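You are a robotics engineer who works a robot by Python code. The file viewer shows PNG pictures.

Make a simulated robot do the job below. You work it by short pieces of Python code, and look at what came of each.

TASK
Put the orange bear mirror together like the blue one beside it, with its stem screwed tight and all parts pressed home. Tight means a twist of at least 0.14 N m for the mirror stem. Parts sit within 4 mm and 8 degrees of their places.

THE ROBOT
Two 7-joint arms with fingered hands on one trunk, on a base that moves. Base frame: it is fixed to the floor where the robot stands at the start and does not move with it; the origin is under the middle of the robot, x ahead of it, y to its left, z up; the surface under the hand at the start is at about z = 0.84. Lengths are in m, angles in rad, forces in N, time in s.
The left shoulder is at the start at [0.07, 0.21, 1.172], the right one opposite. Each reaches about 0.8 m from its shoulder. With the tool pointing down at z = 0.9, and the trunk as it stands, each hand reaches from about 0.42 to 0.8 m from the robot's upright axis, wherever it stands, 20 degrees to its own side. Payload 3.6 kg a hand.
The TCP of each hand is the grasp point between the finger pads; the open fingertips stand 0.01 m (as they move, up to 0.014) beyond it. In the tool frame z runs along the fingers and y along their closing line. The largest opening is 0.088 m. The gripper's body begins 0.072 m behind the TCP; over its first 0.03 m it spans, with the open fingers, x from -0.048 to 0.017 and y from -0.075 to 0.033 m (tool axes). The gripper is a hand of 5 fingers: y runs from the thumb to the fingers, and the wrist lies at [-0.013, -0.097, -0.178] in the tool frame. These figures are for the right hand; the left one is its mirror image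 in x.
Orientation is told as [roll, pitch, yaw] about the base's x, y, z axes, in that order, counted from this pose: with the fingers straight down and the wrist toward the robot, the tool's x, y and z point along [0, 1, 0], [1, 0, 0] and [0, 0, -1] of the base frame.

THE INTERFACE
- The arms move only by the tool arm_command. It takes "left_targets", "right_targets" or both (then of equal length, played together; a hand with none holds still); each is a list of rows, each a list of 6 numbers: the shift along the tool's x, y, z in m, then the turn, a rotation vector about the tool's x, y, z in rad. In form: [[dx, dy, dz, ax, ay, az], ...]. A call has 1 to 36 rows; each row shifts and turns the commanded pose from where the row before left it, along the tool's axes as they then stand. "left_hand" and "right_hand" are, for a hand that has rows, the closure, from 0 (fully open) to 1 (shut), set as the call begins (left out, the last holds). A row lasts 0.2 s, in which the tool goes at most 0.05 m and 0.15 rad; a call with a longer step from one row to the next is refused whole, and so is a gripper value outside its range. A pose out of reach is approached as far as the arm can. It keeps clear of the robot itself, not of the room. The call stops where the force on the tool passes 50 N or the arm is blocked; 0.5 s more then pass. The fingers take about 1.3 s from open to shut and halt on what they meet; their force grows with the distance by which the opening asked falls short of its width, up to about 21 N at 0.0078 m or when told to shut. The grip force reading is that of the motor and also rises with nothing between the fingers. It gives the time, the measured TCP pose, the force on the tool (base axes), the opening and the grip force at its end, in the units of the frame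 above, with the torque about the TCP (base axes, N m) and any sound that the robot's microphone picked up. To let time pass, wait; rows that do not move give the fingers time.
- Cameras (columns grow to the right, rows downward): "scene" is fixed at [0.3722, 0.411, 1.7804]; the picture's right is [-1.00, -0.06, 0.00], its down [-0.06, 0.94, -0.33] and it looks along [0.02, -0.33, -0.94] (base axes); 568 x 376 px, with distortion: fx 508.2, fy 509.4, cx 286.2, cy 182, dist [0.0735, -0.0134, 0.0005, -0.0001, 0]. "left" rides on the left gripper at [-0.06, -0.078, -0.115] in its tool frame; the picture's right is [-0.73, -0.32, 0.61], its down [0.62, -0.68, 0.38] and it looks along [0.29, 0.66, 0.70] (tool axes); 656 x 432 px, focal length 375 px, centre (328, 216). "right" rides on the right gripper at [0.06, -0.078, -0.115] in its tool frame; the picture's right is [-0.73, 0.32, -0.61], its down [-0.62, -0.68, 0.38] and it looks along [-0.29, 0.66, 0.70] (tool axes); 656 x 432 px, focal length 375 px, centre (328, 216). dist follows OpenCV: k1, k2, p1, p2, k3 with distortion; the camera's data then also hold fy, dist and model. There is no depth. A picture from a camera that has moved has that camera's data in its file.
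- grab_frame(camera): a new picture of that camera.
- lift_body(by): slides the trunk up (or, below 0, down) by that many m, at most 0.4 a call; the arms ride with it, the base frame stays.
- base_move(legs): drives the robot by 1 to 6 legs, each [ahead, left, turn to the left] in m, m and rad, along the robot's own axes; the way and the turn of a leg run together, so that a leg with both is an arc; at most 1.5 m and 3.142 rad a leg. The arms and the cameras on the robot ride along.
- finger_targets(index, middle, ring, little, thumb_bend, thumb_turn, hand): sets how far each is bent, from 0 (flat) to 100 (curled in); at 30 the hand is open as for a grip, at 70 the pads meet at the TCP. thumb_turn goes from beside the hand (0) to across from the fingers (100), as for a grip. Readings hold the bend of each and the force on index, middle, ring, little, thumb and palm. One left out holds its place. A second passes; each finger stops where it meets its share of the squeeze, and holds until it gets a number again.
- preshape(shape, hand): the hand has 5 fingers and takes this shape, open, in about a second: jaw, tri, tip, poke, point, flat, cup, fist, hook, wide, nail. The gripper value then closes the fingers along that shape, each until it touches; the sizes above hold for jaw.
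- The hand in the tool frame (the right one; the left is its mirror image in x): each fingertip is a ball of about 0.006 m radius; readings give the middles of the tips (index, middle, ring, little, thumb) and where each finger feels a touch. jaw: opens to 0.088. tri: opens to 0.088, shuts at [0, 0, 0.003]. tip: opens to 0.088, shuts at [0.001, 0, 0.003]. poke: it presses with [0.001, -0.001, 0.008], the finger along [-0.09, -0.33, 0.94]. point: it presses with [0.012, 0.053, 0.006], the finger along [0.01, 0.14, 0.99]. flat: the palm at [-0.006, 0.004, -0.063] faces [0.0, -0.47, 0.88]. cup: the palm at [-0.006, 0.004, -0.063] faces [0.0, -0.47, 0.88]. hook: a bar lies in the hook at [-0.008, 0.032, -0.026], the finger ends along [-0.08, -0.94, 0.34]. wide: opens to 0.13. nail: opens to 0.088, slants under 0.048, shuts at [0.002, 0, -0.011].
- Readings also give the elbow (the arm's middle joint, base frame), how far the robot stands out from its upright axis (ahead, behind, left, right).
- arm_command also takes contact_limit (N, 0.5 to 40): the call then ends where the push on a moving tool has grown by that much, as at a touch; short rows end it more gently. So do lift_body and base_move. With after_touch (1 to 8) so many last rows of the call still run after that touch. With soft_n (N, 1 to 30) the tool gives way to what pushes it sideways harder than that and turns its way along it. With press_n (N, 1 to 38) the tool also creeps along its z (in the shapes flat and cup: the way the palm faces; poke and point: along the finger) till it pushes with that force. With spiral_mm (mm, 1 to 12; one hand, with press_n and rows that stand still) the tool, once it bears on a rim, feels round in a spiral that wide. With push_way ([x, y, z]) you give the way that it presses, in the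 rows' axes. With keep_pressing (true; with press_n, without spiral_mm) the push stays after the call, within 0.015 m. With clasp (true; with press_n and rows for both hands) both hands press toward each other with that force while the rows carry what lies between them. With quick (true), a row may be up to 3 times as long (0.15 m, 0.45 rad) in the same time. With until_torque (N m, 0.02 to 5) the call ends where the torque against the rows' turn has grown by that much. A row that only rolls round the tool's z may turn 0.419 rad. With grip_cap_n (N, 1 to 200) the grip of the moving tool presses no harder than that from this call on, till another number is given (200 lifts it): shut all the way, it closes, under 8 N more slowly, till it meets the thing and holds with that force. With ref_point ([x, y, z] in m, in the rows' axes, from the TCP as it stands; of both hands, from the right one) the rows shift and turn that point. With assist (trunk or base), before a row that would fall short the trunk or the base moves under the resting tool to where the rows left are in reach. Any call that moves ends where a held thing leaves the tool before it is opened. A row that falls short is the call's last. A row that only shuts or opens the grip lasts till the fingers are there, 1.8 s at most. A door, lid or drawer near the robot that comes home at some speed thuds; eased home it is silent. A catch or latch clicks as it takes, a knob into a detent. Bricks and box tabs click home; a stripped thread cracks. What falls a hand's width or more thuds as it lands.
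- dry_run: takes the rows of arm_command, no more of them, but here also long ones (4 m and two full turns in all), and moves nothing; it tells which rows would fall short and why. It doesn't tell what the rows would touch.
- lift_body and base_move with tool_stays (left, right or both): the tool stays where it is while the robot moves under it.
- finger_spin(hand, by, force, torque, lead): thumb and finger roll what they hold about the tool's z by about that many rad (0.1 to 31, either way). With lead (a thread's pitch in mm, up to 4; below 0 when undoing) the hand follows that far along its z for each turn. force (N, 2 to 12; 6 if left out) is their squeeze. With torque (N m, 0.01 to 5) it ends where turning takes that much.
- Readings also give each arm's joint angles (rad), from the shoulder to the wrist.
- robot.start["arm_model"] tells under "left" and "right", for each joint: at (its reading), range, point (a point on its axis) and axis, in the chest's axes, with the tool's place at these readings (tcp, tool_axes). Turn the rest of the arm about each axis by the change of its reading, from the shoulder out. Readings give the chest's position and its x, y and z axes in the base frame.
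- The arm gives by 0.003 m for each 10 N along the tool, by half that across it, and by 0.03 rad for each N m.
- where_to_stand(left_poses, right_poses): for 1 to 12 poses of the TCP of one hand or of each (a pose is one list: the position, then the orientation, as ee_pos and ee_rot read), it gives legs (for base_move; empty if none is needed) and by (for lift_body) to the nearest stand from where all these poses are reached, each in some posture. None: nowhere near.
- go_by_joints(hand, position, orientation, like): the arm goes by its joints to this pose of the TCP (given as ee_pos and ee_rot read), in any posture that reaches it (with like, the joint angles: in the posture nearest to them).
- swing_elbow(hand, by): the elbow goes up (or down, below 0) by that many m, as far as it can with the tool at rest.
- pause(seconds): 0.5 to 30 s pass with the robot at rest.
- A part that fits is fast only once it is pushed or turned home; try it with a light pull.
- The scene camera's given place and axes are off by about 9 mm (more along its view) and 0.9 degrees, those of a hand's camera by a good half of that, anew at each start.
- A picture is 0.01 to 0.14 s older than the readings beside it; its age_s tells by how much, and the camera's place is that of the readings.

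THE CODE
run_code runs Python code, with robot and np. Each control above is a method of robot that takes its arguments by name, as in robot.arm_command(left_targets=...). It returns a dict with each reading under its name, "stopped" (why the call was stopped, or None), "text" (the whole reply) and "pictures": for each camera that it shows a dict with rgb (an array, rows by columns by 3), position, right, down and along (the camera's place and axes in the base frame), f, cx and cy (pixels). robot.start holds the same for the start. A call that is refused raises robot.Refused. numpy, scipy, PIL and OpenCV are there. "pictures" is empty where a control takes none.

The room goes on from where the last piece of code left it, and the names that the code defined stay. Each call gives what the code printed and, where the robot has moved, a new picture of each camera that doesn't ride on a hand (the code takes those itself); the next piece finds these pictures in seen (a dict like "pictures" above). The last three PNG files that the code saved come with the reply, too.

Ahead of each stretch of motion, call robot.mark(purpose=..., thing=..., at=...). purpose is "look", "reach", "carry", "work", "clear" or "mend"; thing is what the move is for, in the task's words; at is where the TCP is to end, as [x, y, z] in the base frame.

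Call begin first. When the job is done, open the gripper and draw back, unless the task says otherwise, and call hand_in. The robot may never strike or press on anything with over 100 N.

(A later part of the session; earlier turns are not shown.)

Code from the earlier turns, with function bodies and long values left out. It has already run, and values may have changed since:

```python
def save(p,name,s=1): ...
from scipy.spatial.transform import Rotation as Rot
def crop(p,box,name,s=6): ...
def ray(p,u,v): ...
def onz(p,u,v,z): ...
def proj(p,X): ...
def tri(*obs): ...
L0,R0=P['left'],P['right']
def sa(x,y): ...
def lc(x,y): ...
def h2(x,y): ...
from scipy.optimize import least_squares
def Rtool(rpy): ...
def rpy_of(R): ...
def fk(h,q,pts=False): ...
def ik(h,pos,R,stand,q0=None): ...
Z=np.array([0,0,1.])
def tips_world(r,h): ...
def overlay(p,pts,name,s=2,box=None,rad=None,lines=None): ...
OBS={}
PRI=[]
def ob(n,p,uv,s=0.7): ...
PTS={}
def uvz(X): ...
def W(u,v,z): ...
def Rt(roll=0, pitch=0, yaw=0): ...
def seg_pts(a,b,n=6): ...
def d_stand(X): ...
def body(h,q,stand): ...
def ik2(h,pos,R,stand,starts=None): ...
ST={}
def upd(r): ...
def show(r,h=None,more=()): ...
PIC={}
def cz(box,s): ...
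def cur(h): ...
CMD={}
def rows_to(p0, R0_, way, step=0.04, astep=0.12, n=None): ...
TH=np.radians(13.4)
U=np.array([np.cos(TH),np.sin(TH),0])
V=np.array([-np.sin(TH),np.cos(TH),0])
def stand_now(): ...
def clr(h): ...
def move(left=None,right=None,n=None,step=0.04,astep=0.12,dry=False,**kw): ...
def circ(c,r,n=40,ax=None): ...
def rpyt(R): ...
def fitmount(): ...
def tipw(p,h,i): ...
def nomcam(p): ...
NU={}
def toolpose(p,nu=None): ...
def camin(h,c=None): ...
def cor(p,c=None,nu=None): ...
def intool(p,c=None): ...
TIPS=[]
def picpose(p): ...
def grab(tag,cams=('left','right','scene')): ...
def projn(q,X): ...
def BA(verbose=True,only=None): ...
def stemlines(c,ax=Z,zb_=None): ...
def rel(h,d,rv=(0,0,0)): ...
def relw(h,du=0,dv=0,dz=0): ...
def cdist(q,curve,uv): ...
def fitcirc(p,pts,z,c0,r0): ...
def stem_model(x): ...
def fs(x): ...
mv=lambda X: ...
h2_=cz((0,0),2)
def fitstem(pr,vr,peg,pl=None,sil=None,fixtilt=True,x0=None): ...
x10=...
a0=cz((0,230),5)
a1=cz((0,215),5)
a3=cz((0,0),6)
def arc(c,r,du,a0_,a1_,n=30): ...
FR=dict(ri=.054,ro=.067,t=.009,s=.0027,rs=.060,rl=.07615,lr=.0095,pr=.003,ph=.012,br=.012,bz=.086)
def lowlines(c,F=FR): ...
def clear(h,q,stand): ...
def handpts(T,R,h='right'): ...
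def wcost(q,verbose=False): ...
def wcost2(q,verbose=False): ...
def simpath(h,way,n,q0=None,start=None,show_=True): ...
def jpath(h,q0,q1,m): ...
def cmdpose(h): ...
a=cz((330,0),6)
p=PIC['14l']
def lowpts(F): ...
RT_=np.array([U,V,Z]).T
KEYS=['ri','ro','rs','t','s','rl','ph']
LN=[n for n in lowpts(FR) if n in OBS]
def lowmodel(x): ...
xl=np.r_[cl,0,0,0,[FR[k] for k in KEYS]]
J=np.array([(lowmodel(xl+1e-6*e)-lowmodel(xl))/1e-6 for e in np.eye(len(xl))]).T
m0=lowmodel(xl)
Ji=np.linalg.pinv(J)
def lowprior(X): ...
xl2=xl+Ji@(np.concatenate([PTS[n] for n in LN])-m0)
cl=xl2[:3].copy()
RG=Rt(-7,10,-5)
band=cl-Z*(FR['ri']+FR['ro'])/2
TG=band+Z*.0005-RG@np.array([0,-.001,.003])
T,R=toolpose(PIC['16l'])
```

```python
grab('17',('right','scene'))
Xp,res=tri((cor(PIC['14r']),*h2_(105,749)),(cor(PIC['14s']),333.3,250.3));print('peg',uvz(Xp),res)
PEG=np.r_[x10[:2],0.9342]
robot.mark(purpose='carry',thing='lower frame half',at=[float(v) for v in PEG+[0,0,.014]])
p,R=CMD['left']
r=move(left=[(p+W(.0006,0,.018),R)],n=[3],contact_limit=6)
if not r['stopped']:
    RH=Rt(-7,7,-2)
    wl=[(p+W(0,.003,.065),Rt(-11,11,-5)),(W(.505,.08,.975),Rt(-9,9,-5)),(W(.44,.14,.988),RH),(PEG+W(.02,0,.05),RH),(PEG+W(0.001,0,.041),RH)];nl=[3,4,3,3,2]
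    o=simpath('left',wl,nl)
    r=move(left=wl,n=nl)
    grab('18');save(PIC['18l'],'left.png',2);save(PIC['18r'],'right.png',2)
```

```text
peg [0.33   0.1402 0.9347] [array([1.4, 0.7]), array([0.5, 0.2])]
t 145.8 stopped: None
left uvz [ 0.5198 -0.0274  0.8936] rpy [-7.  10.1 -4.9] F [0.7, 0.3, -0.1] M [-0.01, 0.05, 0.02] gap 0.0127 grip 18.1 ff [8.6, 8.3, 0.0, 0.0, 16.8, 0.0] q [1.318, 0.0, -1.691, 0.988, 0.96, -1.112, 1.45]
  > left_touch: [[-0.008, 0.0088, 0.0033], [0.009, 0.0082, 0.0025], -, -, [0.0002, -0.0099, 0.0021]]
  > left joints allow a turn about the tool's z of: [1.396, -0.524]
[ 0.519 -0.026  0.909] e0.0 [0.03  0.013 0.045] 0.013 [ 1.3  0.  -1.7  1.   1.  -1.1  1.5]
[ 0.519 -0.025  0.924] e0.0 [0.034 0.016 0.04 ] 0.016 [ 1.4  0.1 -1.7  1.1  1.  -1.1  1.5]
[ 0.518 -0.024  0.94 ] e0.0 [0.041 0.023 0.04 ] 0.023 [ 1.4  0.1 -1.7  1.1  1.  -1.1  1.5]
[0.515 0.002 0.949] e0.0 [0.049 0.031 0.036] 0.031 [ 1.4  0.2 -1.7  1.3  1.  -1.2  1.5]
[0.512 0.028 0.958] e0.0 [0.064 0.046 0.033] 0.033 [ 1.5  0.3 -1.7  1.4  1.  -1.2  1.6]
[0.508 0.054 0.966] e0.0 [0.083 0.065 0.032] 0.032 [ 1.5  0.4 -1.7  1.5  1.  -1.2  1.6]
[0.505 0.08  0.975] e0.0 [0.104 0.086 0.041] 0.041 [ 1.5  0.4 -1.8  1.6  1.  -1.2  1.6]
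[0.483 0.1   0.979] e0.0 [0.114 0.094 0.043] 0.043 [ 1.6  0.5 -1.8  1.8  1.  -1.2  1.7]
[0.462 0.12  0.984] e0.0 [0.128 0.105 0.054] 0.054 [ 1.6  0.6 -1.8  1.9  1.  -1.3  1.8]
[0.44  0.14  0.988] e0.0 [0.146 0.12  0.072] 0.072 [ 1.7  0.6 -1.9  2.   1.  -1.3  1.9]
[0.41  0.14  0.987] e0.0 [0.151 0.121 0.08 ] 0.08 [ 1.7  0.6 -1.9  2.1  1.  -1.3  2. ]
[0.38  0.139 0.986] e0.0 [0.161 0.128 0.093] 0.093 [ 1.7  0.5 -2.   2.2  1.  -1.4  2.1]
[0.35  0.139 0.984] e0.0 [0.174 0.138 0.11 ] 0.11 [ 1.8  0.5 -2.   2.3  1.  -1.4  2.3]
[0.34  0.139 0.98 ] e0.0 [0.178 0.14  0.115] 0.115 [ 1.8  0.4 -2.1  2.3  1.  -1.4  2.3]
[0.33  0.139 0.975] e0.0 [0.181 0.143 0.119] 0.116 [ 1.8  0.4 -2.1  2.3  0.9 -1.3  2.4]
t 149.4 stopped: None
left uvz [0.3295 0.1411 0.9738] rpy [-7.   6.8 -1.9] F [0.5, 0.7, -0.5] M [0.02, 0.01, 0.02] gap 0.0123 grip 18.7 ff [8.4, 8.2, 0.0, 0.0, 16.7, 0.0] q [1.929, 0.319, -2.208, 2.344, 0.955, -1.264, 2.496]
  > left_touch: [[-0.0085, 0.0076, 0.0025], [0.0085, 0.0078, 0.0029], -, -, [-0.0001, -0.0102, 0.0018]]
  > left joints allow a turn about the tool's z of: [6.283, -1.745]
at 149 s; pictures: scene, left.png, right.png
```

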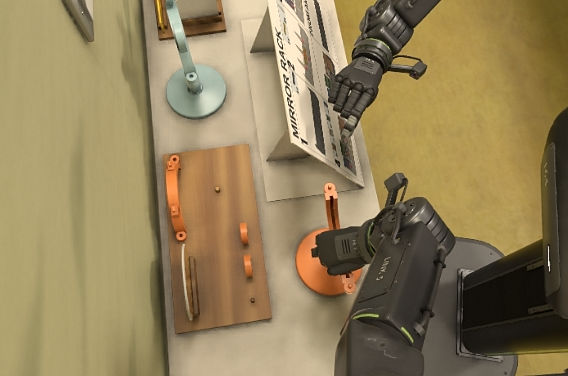

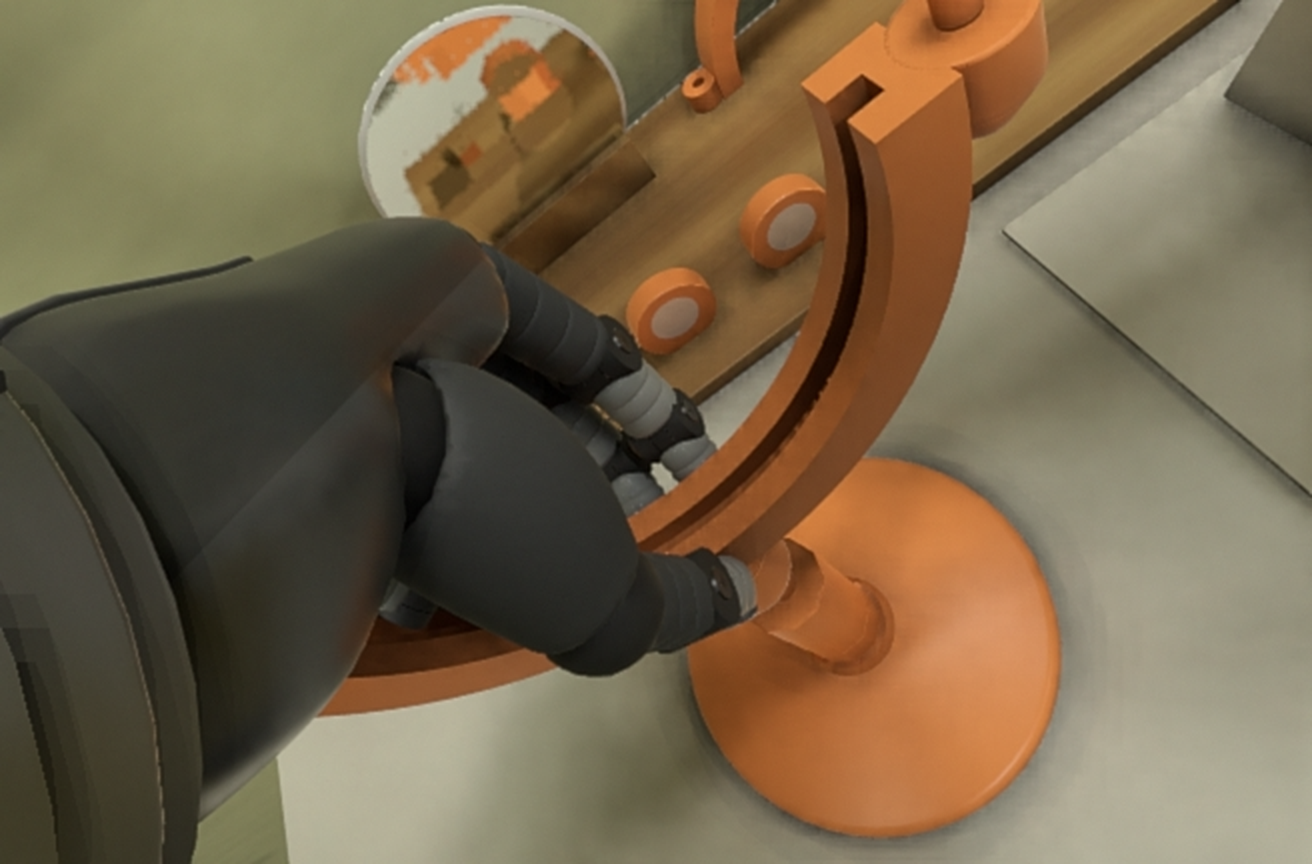

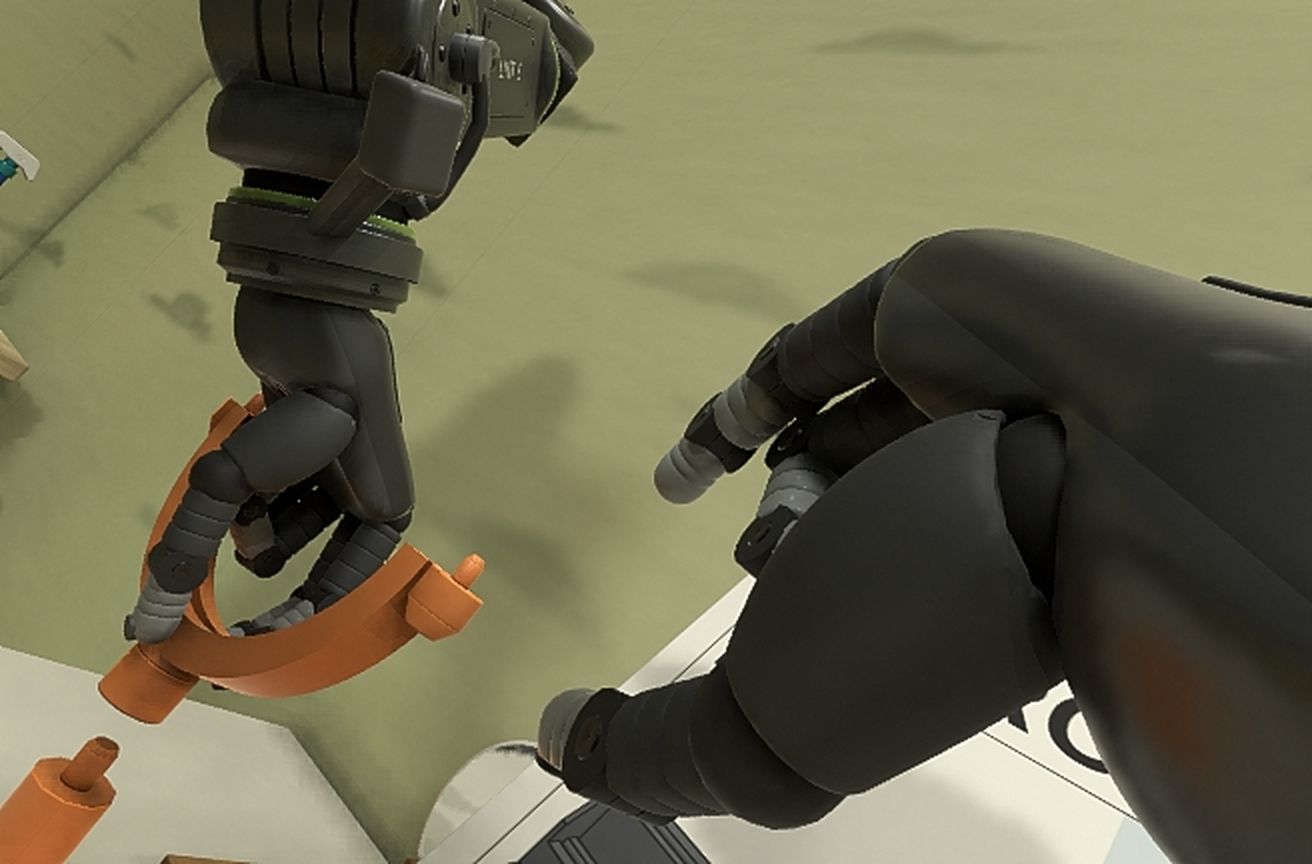

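```python
crop(PIC['18l'],(330,0,540,350),'a.png',4);crop(PIC['18r'],(0,180,260,432),'b.png',5);crop(PIC['18l'],(330,215,550,432),'c.png',6)
```

```text
at 149 s; pictures: a.png, b.png, c.png
```

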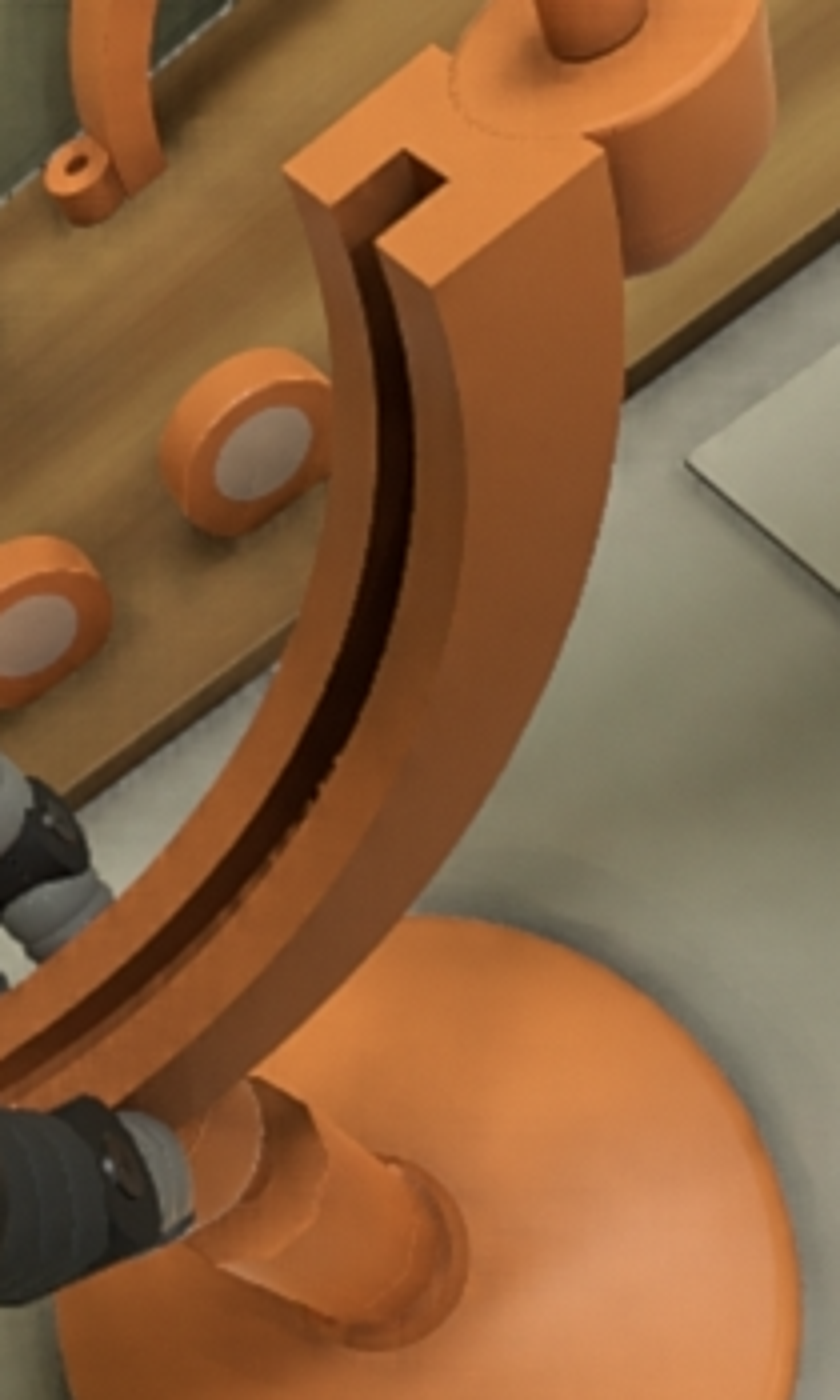

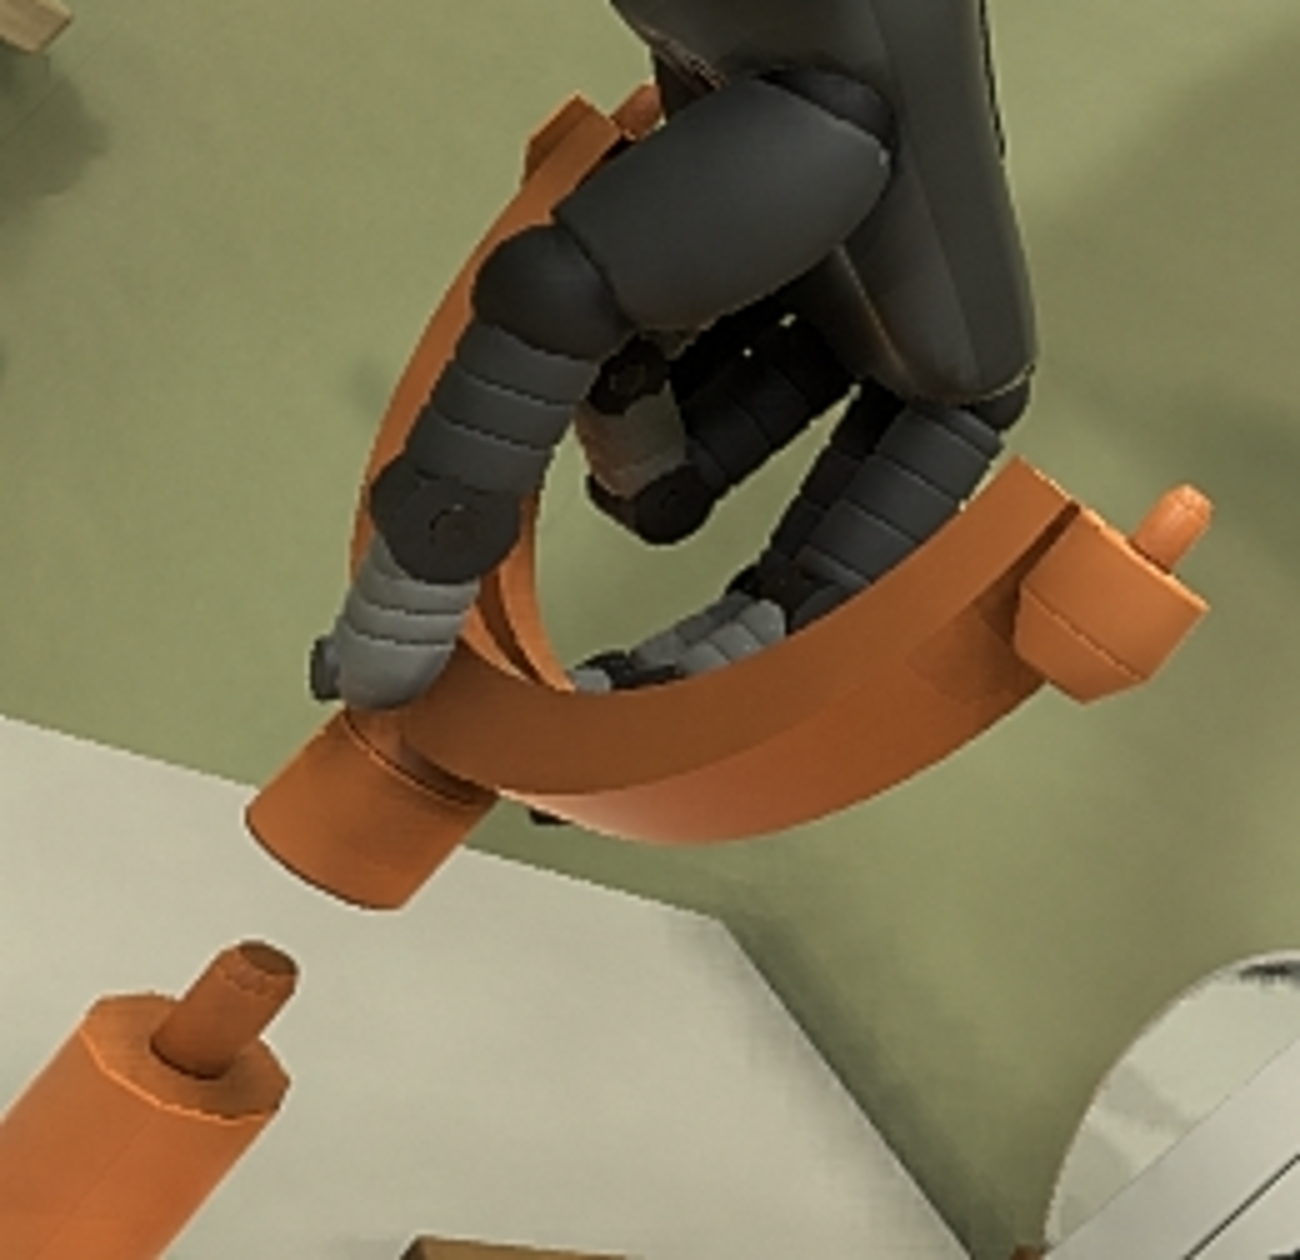

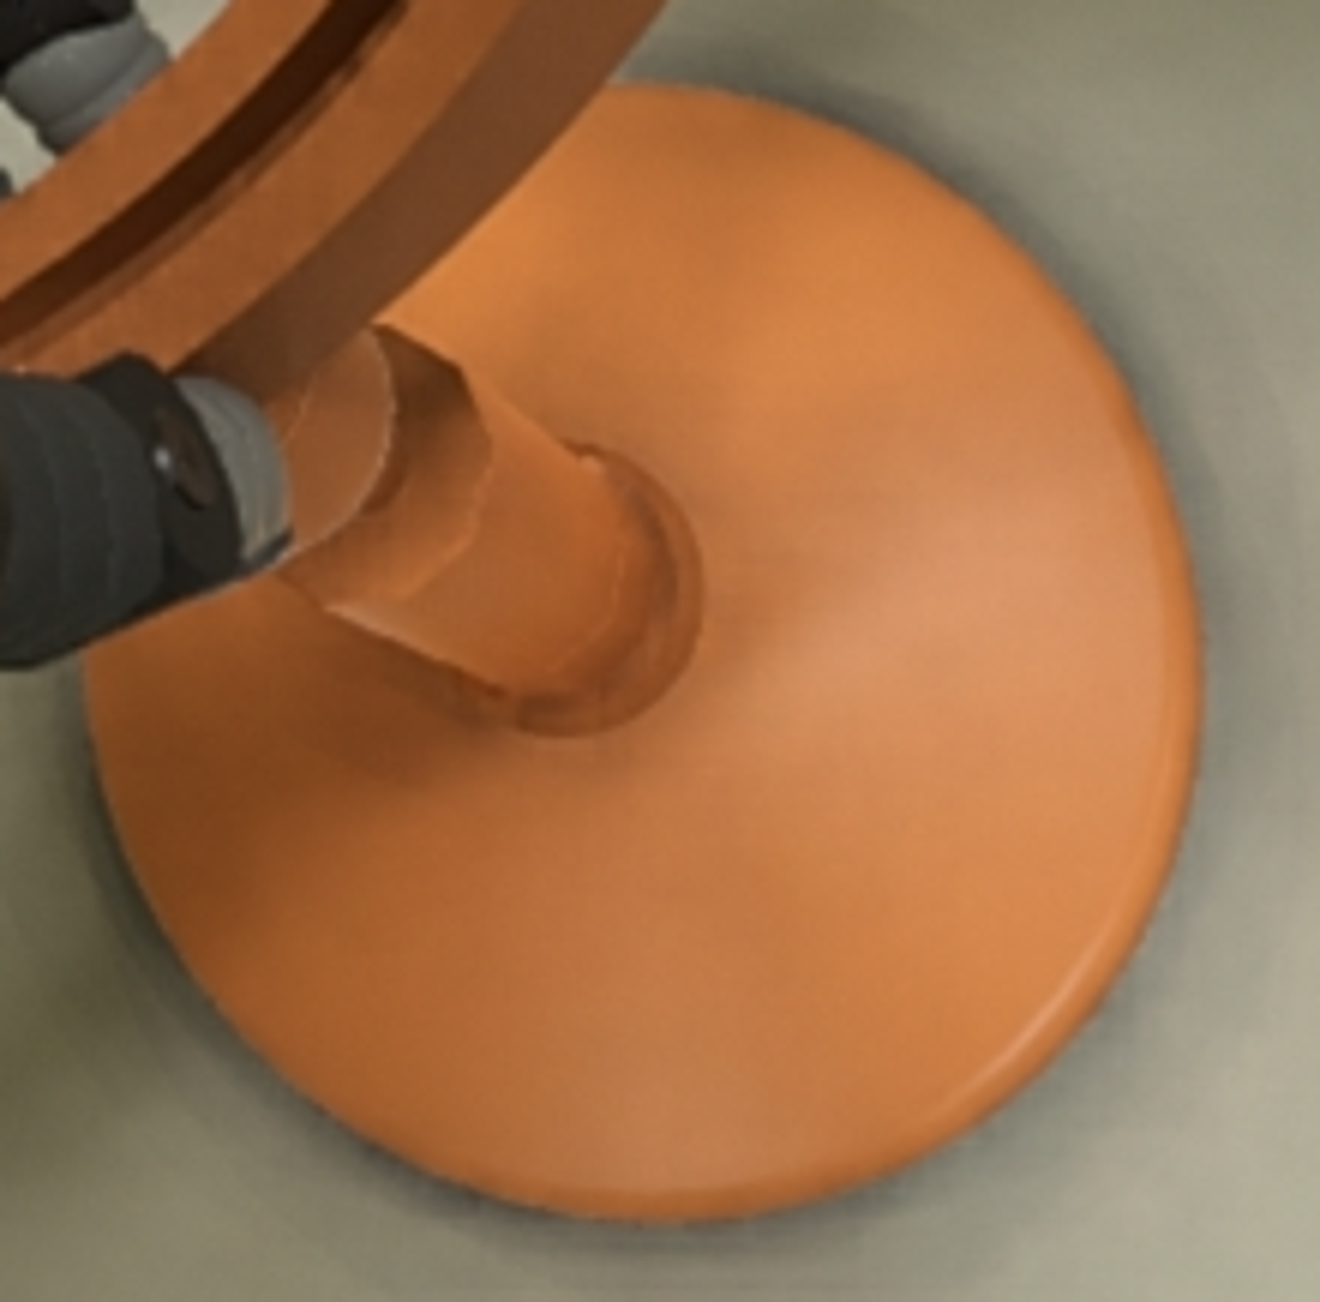

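```python
def oc(r,z=0,v=0,u=0,n=48): t=np.linspace(0,2*np.pi,n+1); return np.c_[u+r*np.cos(t),v+r*np.sin(t),z+0*t]
def oa(r,u,a0_=180,a1_=360,n=60,v=0,z=0): t=np.radians(np.linspace(a0_,a1_,n)); return np.c_[u+0*t,v+r*np.cos(t),z+r*np.sin(t)]
def opose(x): return np.array(x[:3]),RT_@Rot.from_rotvec(x[3:6]).as_matrix()
def ow(x,g): c,Rm=opose(x); return c+np.array(g)@Rm.T
def localfit(objs,obs,extra=None,sn=(.0007,.002),verbose=True,nu0=None):
    # objs: name -> (x0, prior sigma); obs: (pic,obj,geom or fn(x),pixels,sigma)
    names=list(objs);tags=sorted({o[0]['tag'] for o in obs});ix={};k=0
    for n in names: ix[n]=slice(k,k+len(objs[n][0]));k+=len(objs[n][0])
    for t in tags: ix[t]=slice(k,k+6);k+=6
    snv=np.r_[[sn[0]]*3,[sn[1]]*3]
    x0=np.concatenate([objs[n][0] for n in names]+[(nu0 or NU).get(t,np.zeros(6)) for t in tags])
    sg=np.concatenate([objs[n][1] for n in names]+[snv if t[-1]!='s' else np.r_[[.001]*3,[1e-6]*3] for t in tags])
    def cams(x):
        q={}
        for t in tags:
            q[t]=cor(PIC[t],None,{t:x[ix[t]]})
            if t[-1]=='s': q[t]['position']=q[t]['position']+x[ix[t]][:3]
        return q
    def parts(x):
        q=cams(x);out=[]
        for p,n,g,uv,s in obs:
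            xo=x[ix[n]];G=ow(xo,g(xo) if callable(g) else g)
            out.append((projn(q[p['tag']],G)[0]-uv) if G.ndim==1 else cdist(q[p['tag']],G,uv))
        return out
    def f(x):
        r=[(x-x0)/sg]+[e/o[4] for e,o in zip(parts(x),obs)]
        if extra: r.append(np.array(extra({n:x[ix[n]] for n in names})))
        return np.concatenate(r)
    s=least_squares(f,x0,x_scale=np.minimum(sg,.01),loss='soft_l1',f_scale=2,max_nfev=40)
    C=np.linalg.pinv(s.jac.T@s.jac);res={n:s.x[ix[n]].copy() for n in names}
    if verbose:
        print('cost',round(s.cost,1));print(' '.join('%s%s'%(o[0]['tag'],np.round(e,1).tolist()) for e,o in zip(parts(s.x),obs)))
        for n in names: print(n,uvz(res[n][:3]),np.degrees(res[n][3:6]).round(2),res[n][6:].round(4),'sd',(np.sqrt(np.diag(C))[ix[n]][:3]*1000).round(2),np.degrees(np.sqrt(np.diag(C))[ix[n]][3:6]).round(2))
        print('nu',{t:np.r_[s.x[ix[t]][:3]*1000,np.degrees(s.x[ix[t]][3:])].round(1).tolist() for t in tags})
    for t in tags:
        if t[-1]!='s': NU[t]=s.x[ix[t]].copy()
    return res,C,ix
def deca(r,z,n=11): t=np.arange(n)*np.pi/5; return np.c_[r*np.cos(t),r*np.sin(t),z+0*t]
LP=lowpts(FR)
A=cz((330,0),4);Bb=cz((0,180),5);Cc=cz((330,215),6);pl,pr=PIC['18l'],PIC['18r']
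def pts(fn,L): return np.array([fn(*z) for z in L])
obs=[(pl,'low',LP[n],A(*xy),.6) for n,xy in dict(fRif=(283,168),fRof=(432,43),fRon=(603,150),fRin=(432,290),sRf=(331,209),sRfo=(406,150),sRno=(449,180),sRn=(375,240)).items()]
t_=FR['t']
obs+=[(pl,'low',oa(FR['ro'],-t_),pts(A,[(624,330),(612,480),(570,640),(500,785),(410,912),(300,1030)]),.6),
 (pl,'low',oa(FR['ri'],t_),pts(A,[(322,300),(329,450),(305,595),(255,725),(180,835),(90,922),(0,995)]),.6),
 (pl,'low',oa(FR['ro'],-t_),pts(h2_,[(330,714),(420,703),(510,683)]),1.),
 (pl,'low',lambda x:oc(x[6],-FR['bz']),pts(Cc,[(378,335),(394,400),(383,465),(350,520),(305,552)]),.6),
 (pr,'low',lambda x:oc(x[6],-FR['bz']),pts(Bb,[(246,822),(268,853),(315,886),(365,906),(400,906)]),.6),
 (pr,'low',LP['fRin'],Bb(1017,457),.6),(pr,'low',LP['fRon'],Bb(1079,503),.7),(pr,'low',LP['lowR'],Bb(1196,496),.7),(pr,'low',LP['fLin'],Bb(578,94),.7),
 (pr,'low',oa(FR['ri'],-t_),pts(Bb,[(900,562),(790,637),(690,678),(600,694),(520,681)]),.6),
 (pr,'low',oa(FR['ro'],t_),pts(Bb,[(1000,718),(900,783),(800,826),(700,843),(610,832)]),.7),
 (pr,'low',oa(FR['ro'],-t_),pts(Bb,[(450,283),(400,380),(365,480)]),.7)]
# stem frame: origin at the top face's centre
obs+=[(pr,'stem',np.array([0,0,.0131]),Bb(266,962),.6),(pr,'stem',deca(.0125,0),pts(Bb,[(97,1000),(84,1030),(102,1070),(158,1104),(225,1120),(275,1112),(291,1080),(265,1042),(150,993)]),.6),
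 (pr,'stem',oc(.005),pts(Bb,[(152,1045),(175,1068),(215,1079)]),.7),
 (pl,'stem',deca(.0125,0),pts(Cc,[(390,324),(462,368),(491,447),(473,535),(408,598),(328,608)]),.6),
 (pl,'stem',deca(.0125,-.0448),pts(Cc,[(627,538),(615,615),(560,667)]),.8),
 (pl,'stem',lambda x:oc(.06,-.0777),pts(Cc,[(1203,690),(1170,880),(1040,1075),(860,1190),(680,1222)]),1.5)]
p_,R_=toolpose(pl)
objs={'low':(np.r_[PEG+[0,0,.10],0,0,0,.011],np.r_[[.02]*3,[.3]*3,.001]),'stem':(np.r_[x10[:2],.9212,0,0,x10[5]-TH],np.r_[.002,.002,.0007,.002,.002,.2])}
res,C,ix=localfit(objs,obs)
foot=ow(res['low'],LP['foot']);peg=ow(res['stem'],[0,0,.0131]);print('foot',uvz(foot),'peg',uvz(peg),'d',uvz(peg-foot))
def lowgeom(F=FR):
    L=[]
    for du in(-F['t'],F['t']): L+=[oa(F['ri'],du),oa(F['ro'],du)]
    for du in(-F['s'],F['s']): L.append(oa(F['ri'],du))
    for sg in(-1,1):
        L.append(np.array([[du,sg*r,0] for r,du in[(F['ri'],-F['t']),(F['ro'],-F['t']),(F['ro'],F['t']),(F['ri'],F['t']),(F['ri'],F['s']),(F['rs'],F['s']),(F['rs'],-F['s']),(F['ri'],-F['s']),(F['ri'],-F['t'])]]))
        L+=[oc(F['lr'],0,sg*F['rl']),oc(F['pr'],0,sg*F['rl']),oc(.002,F['ph'],sg*F['rl'])]
    return L+[oc(F['br'],-F['bz'])]
stemgeom=[deca(.0125,0),oc(.005),oc(.004,.0131)]
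FR['br']=res['low'][6]
ln=[ow(res['low'],g) for g in lowgeom()]+[ow(res['stem'],g) for g in stemgeom]
overlay(cor(pl),[],'a.png',3,(130,0,560,432),lines=ln);overlay(cor(pr),[],'b.png',5,(0,180,260,432),lines=ln)
```

```text
cost 82.0
18l[-0.1, 0.2] 18l[0.6, 0.3] 18l[0.6, -0.2] 18l[-0.4, -0.8] 18l[0.1, -0.3] 18l[-0.6, -0.2] 18l[-0.0, 0.3] 18l[-0.3, 0.4] 18l[0.5, 0.1, -0.7, -0.8, -0.4, -0.2] 18l[0.4, 1.0, 0.3, -1.0, -0.8, 0.7, 0.6] 18l[1.2, 1.1, 0.4] 18l[0.8, 0.0, -0.1, 0.2, 0.0] 18r[-0.2, -0.1, -0.3, -0.4, -0.6] 18r[-0.4, -0.6] 18r[-1.6, -0.5] 18r[0.5, 0.0] 18r[9.1, 7.1] 18r[0.3, -0.1, -0.1, -0.4, -0.6] 18r[0.4, 0.0, -0.2, 0.2, 0.6] 18r[-0.1, 0.2, 0.3] 18r[0.5, -0.7] 18r[0.3, -0.2, 0.6, 0.4, 0.0, -0.0, 0.1, 0.1, -0.0] 18r[-0.9, -0.7, -0.3] 18l[0.7, 0.2, -0.6, -0.7, -0.4, 0.1] 18l[0.2, -0.0, -0.5] 18l[3.0, 3.7, 3.3, 3.8, 3.4]
low [0.3322 0.1387 1.037 ] [0.75 3.86 0.07] [0.0111] sd [0.59 0.6  0.56] [0.17 0.2  0.18]
stem [0.3292 0.1402 0.922 ] [  0.    -0.   349.01] [] sd [0.6  0.65 0.59] [0.11 0.11 2.61]
nu {'18l': [-0.3, 0.2, 0.5, 0.1, -0.2, 0.1], '18r': [0.4, -0.3, -2.0, -0.2, 0.0, -0.2]}
foot [0.3262 0.1398 0.9491] peg [0.3292 0.1402 0.9351] d [ 0.0029  0.0003 -0.014 ]
at 149 s; pictures: a.png, b.png
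```

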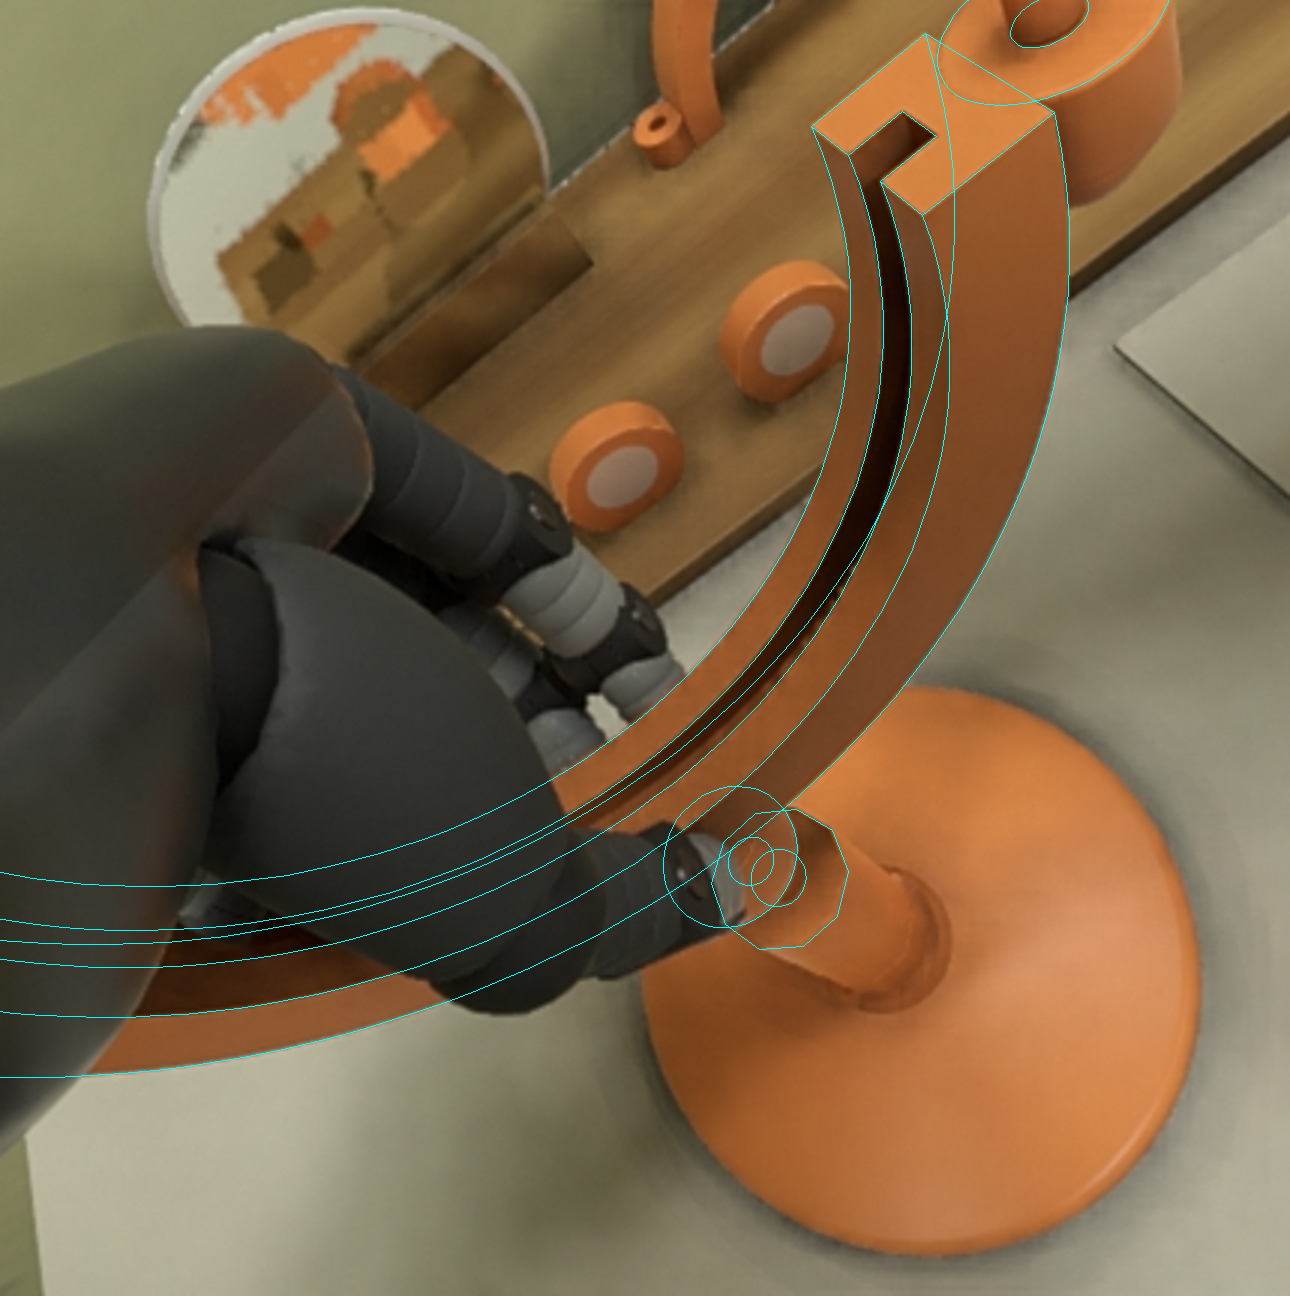

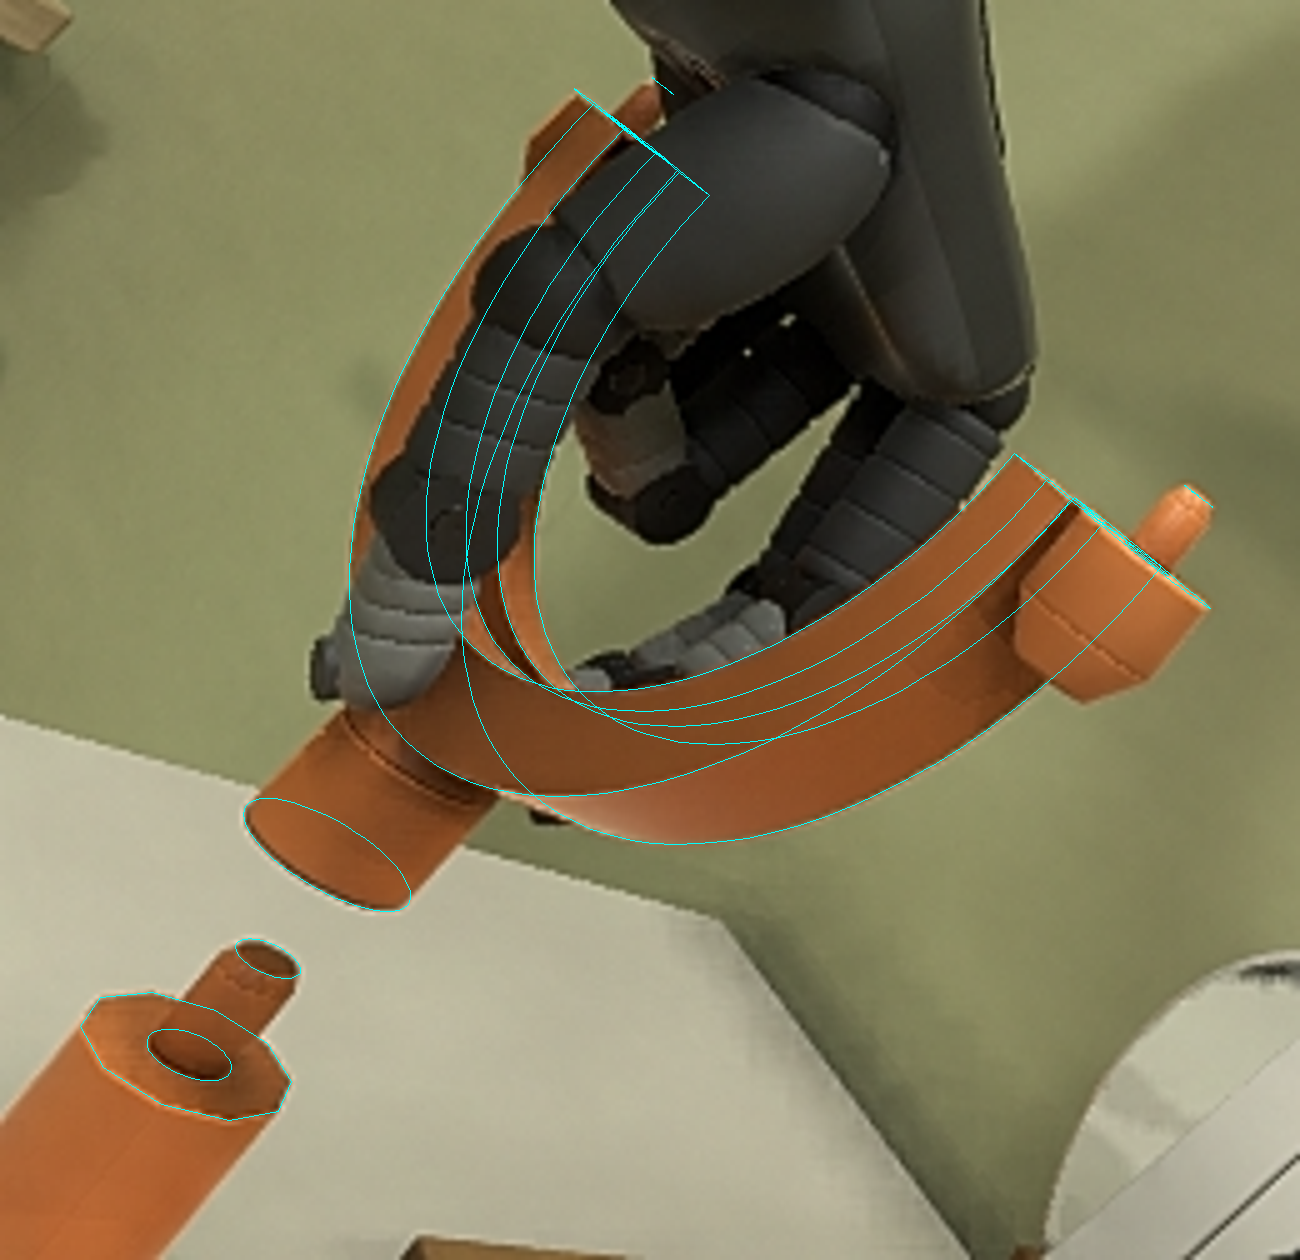

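```python
obs2=[o for i,o in enumerate(obs) if i not in(16,len(obs)-1)]
NU.pop('18l');NU.pop('18r')
res,C,ix=localfit(objs,obs2)
foot=ow(res['low'],LP['foot']);peg=ow(res['stem'],[0,0,.0131]);print('foot',uvz(foot),'peg',uvz(peg),'d',uvz(peg-foot))
STEM=res['stem'].copy()
def inhand(p,x):
    T,R=toolpose(p);c,Rm=opose(x);return R.T@(c-T),R.T@Rm
def tool_for(ih,c,Rm):
    R=Rm@ih[1].T;return c-R@ih[0],R
def objx(T,R,ih):
    return np.r_[T+R@ih[0],Rot.from_matrix(RT_.T@R@ih[1]).as_rotvec()]
IH=inhand(pl,res['low'])
CMD['left']=toolpose(pl)
tg=tool_for(IH,peg+Z*(FR['bz']+.003),RT_);print(uvz(tg[0]),rpyt(tg[1]))
r=move(left=[tg],n=[3])
grab('19',('left','right'));NU['19r']=NU['18r']
x_=objx(*toolpose(PIC['19l']),IH);print(uvz(ow(x_,LP['foot'])),np.degrees(x_[3:]))
print(uvz(picpose(PIC['18r'])[0]),uvz(picpose(PIC['19r'])[0]))
ln=[ow(x_,g) for g in lowgeom()]+[ow(STEM,g) for g in stemgeom]
overlay(cor(PIC['19l']),[],'a.png',8,(330,230,480,360),lines=ln);overlay(cor(PIC['19r']),[],'b.png',10,(0,320,120,432),lines=ln)
```

```text
cost 28.2
18l[-0.1, 0.2] 18l[0.6, 0.4] 18l[0.5, -0.2] 18l[-0.5, -0.8] 18l[0.1, -0.3] 18l[-0.6, -0.1] 18l[-0.1, 0.3] 18l[-0.4, 0.3] 18l[0.4, 0.1, -0.7, -0.8, -0.3, -0.1] 18l[0.5, 1.2, 0.5, -0.8, -0.6, 0.8, 0.6] 18l[0.6, 0.7, 0.1] 18l[0.6, -0.1, -0.2, 0.2, 0.1] 18r[-0.1, 0.0, -0.2, -0.4, -0.5] 18r[-0.3, -0.5] 18r[-1.6, -0.4] 18r[0.5, 0.3] 18r[0.4, -0.1, -0.1, -0.5, -0.7] 18r[0.4, 0.0, -0.2, 0.2, 0.7] 18r[-0.7, -0.2, 0.0] 18r[0.5, -0.5] 18r[0.2, -0.4, 0.8, 0.4, 0.0, 0.0, 0.1, 0.1, 0.1] 18r[-0.9, -0.9, -0.5] 18l[0.4, 0.2, -0.6, -0.3, 0.2, 0.4] 18l[0.2, 0.3, 0.2]
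low [0.3326 0.1389 1.037 ] [ 0.7   4.18 -0.03] [0.011] sd [0.58 0.62 0.55] [0.16 0.19 0.17]
stem [0.3294 0.1404 0.9217] [  0.    -0.   351.57] [] sd [0.57 0.65 0.56] [0.11 0.11 1.77]
nu {'18l': [-0.4, 0.4, 0.7, 0.0, 0.0, 0.1], '18r': [0.4, -0.6, -1.8, -0.2, -0.0, -0.1]}
foot [0.3262 0.1399 0.9491] peg [0.3294 0.1404 0.9348] d [ 0.0032  0.0005 -0.0142]
[0.3303 0.1418 0.9634] [-7.75  2.67 -1.9 ]
t 150.4 stopped: None
left uvz [0.3301 0.1396 0.9639] rpy [-7.5  2.8 -2.1] F [0.2, 0.3, -0.8] M [0.02, -0.01, -0.01] gap 0.0123 grip 18.5 ff [8.4, 8.3, 0.1, 0.1, 16.6, 0.1] q [1.892, 0.279, -2.236, 2.354, 0.853, -1.333, 2.574]
  > left_touch: [[-0.0082, 0.0086, 0.003], [0.0077, 0.0075, 0.0029], -, -, [0.0001, -0.01, 0.0023]]
  > left joints allow a turn about the tool's z of: [6.283, -0.698]
[0.331  0.1383 0.9377] [ 0.09824508  0.13599936 -0.15769393]
[ 0.2906 -0.0158  1.0624] [ 0.2906 -0.0158  1.0623]
at 150 s; pictures: scene, a.png, b.png
```

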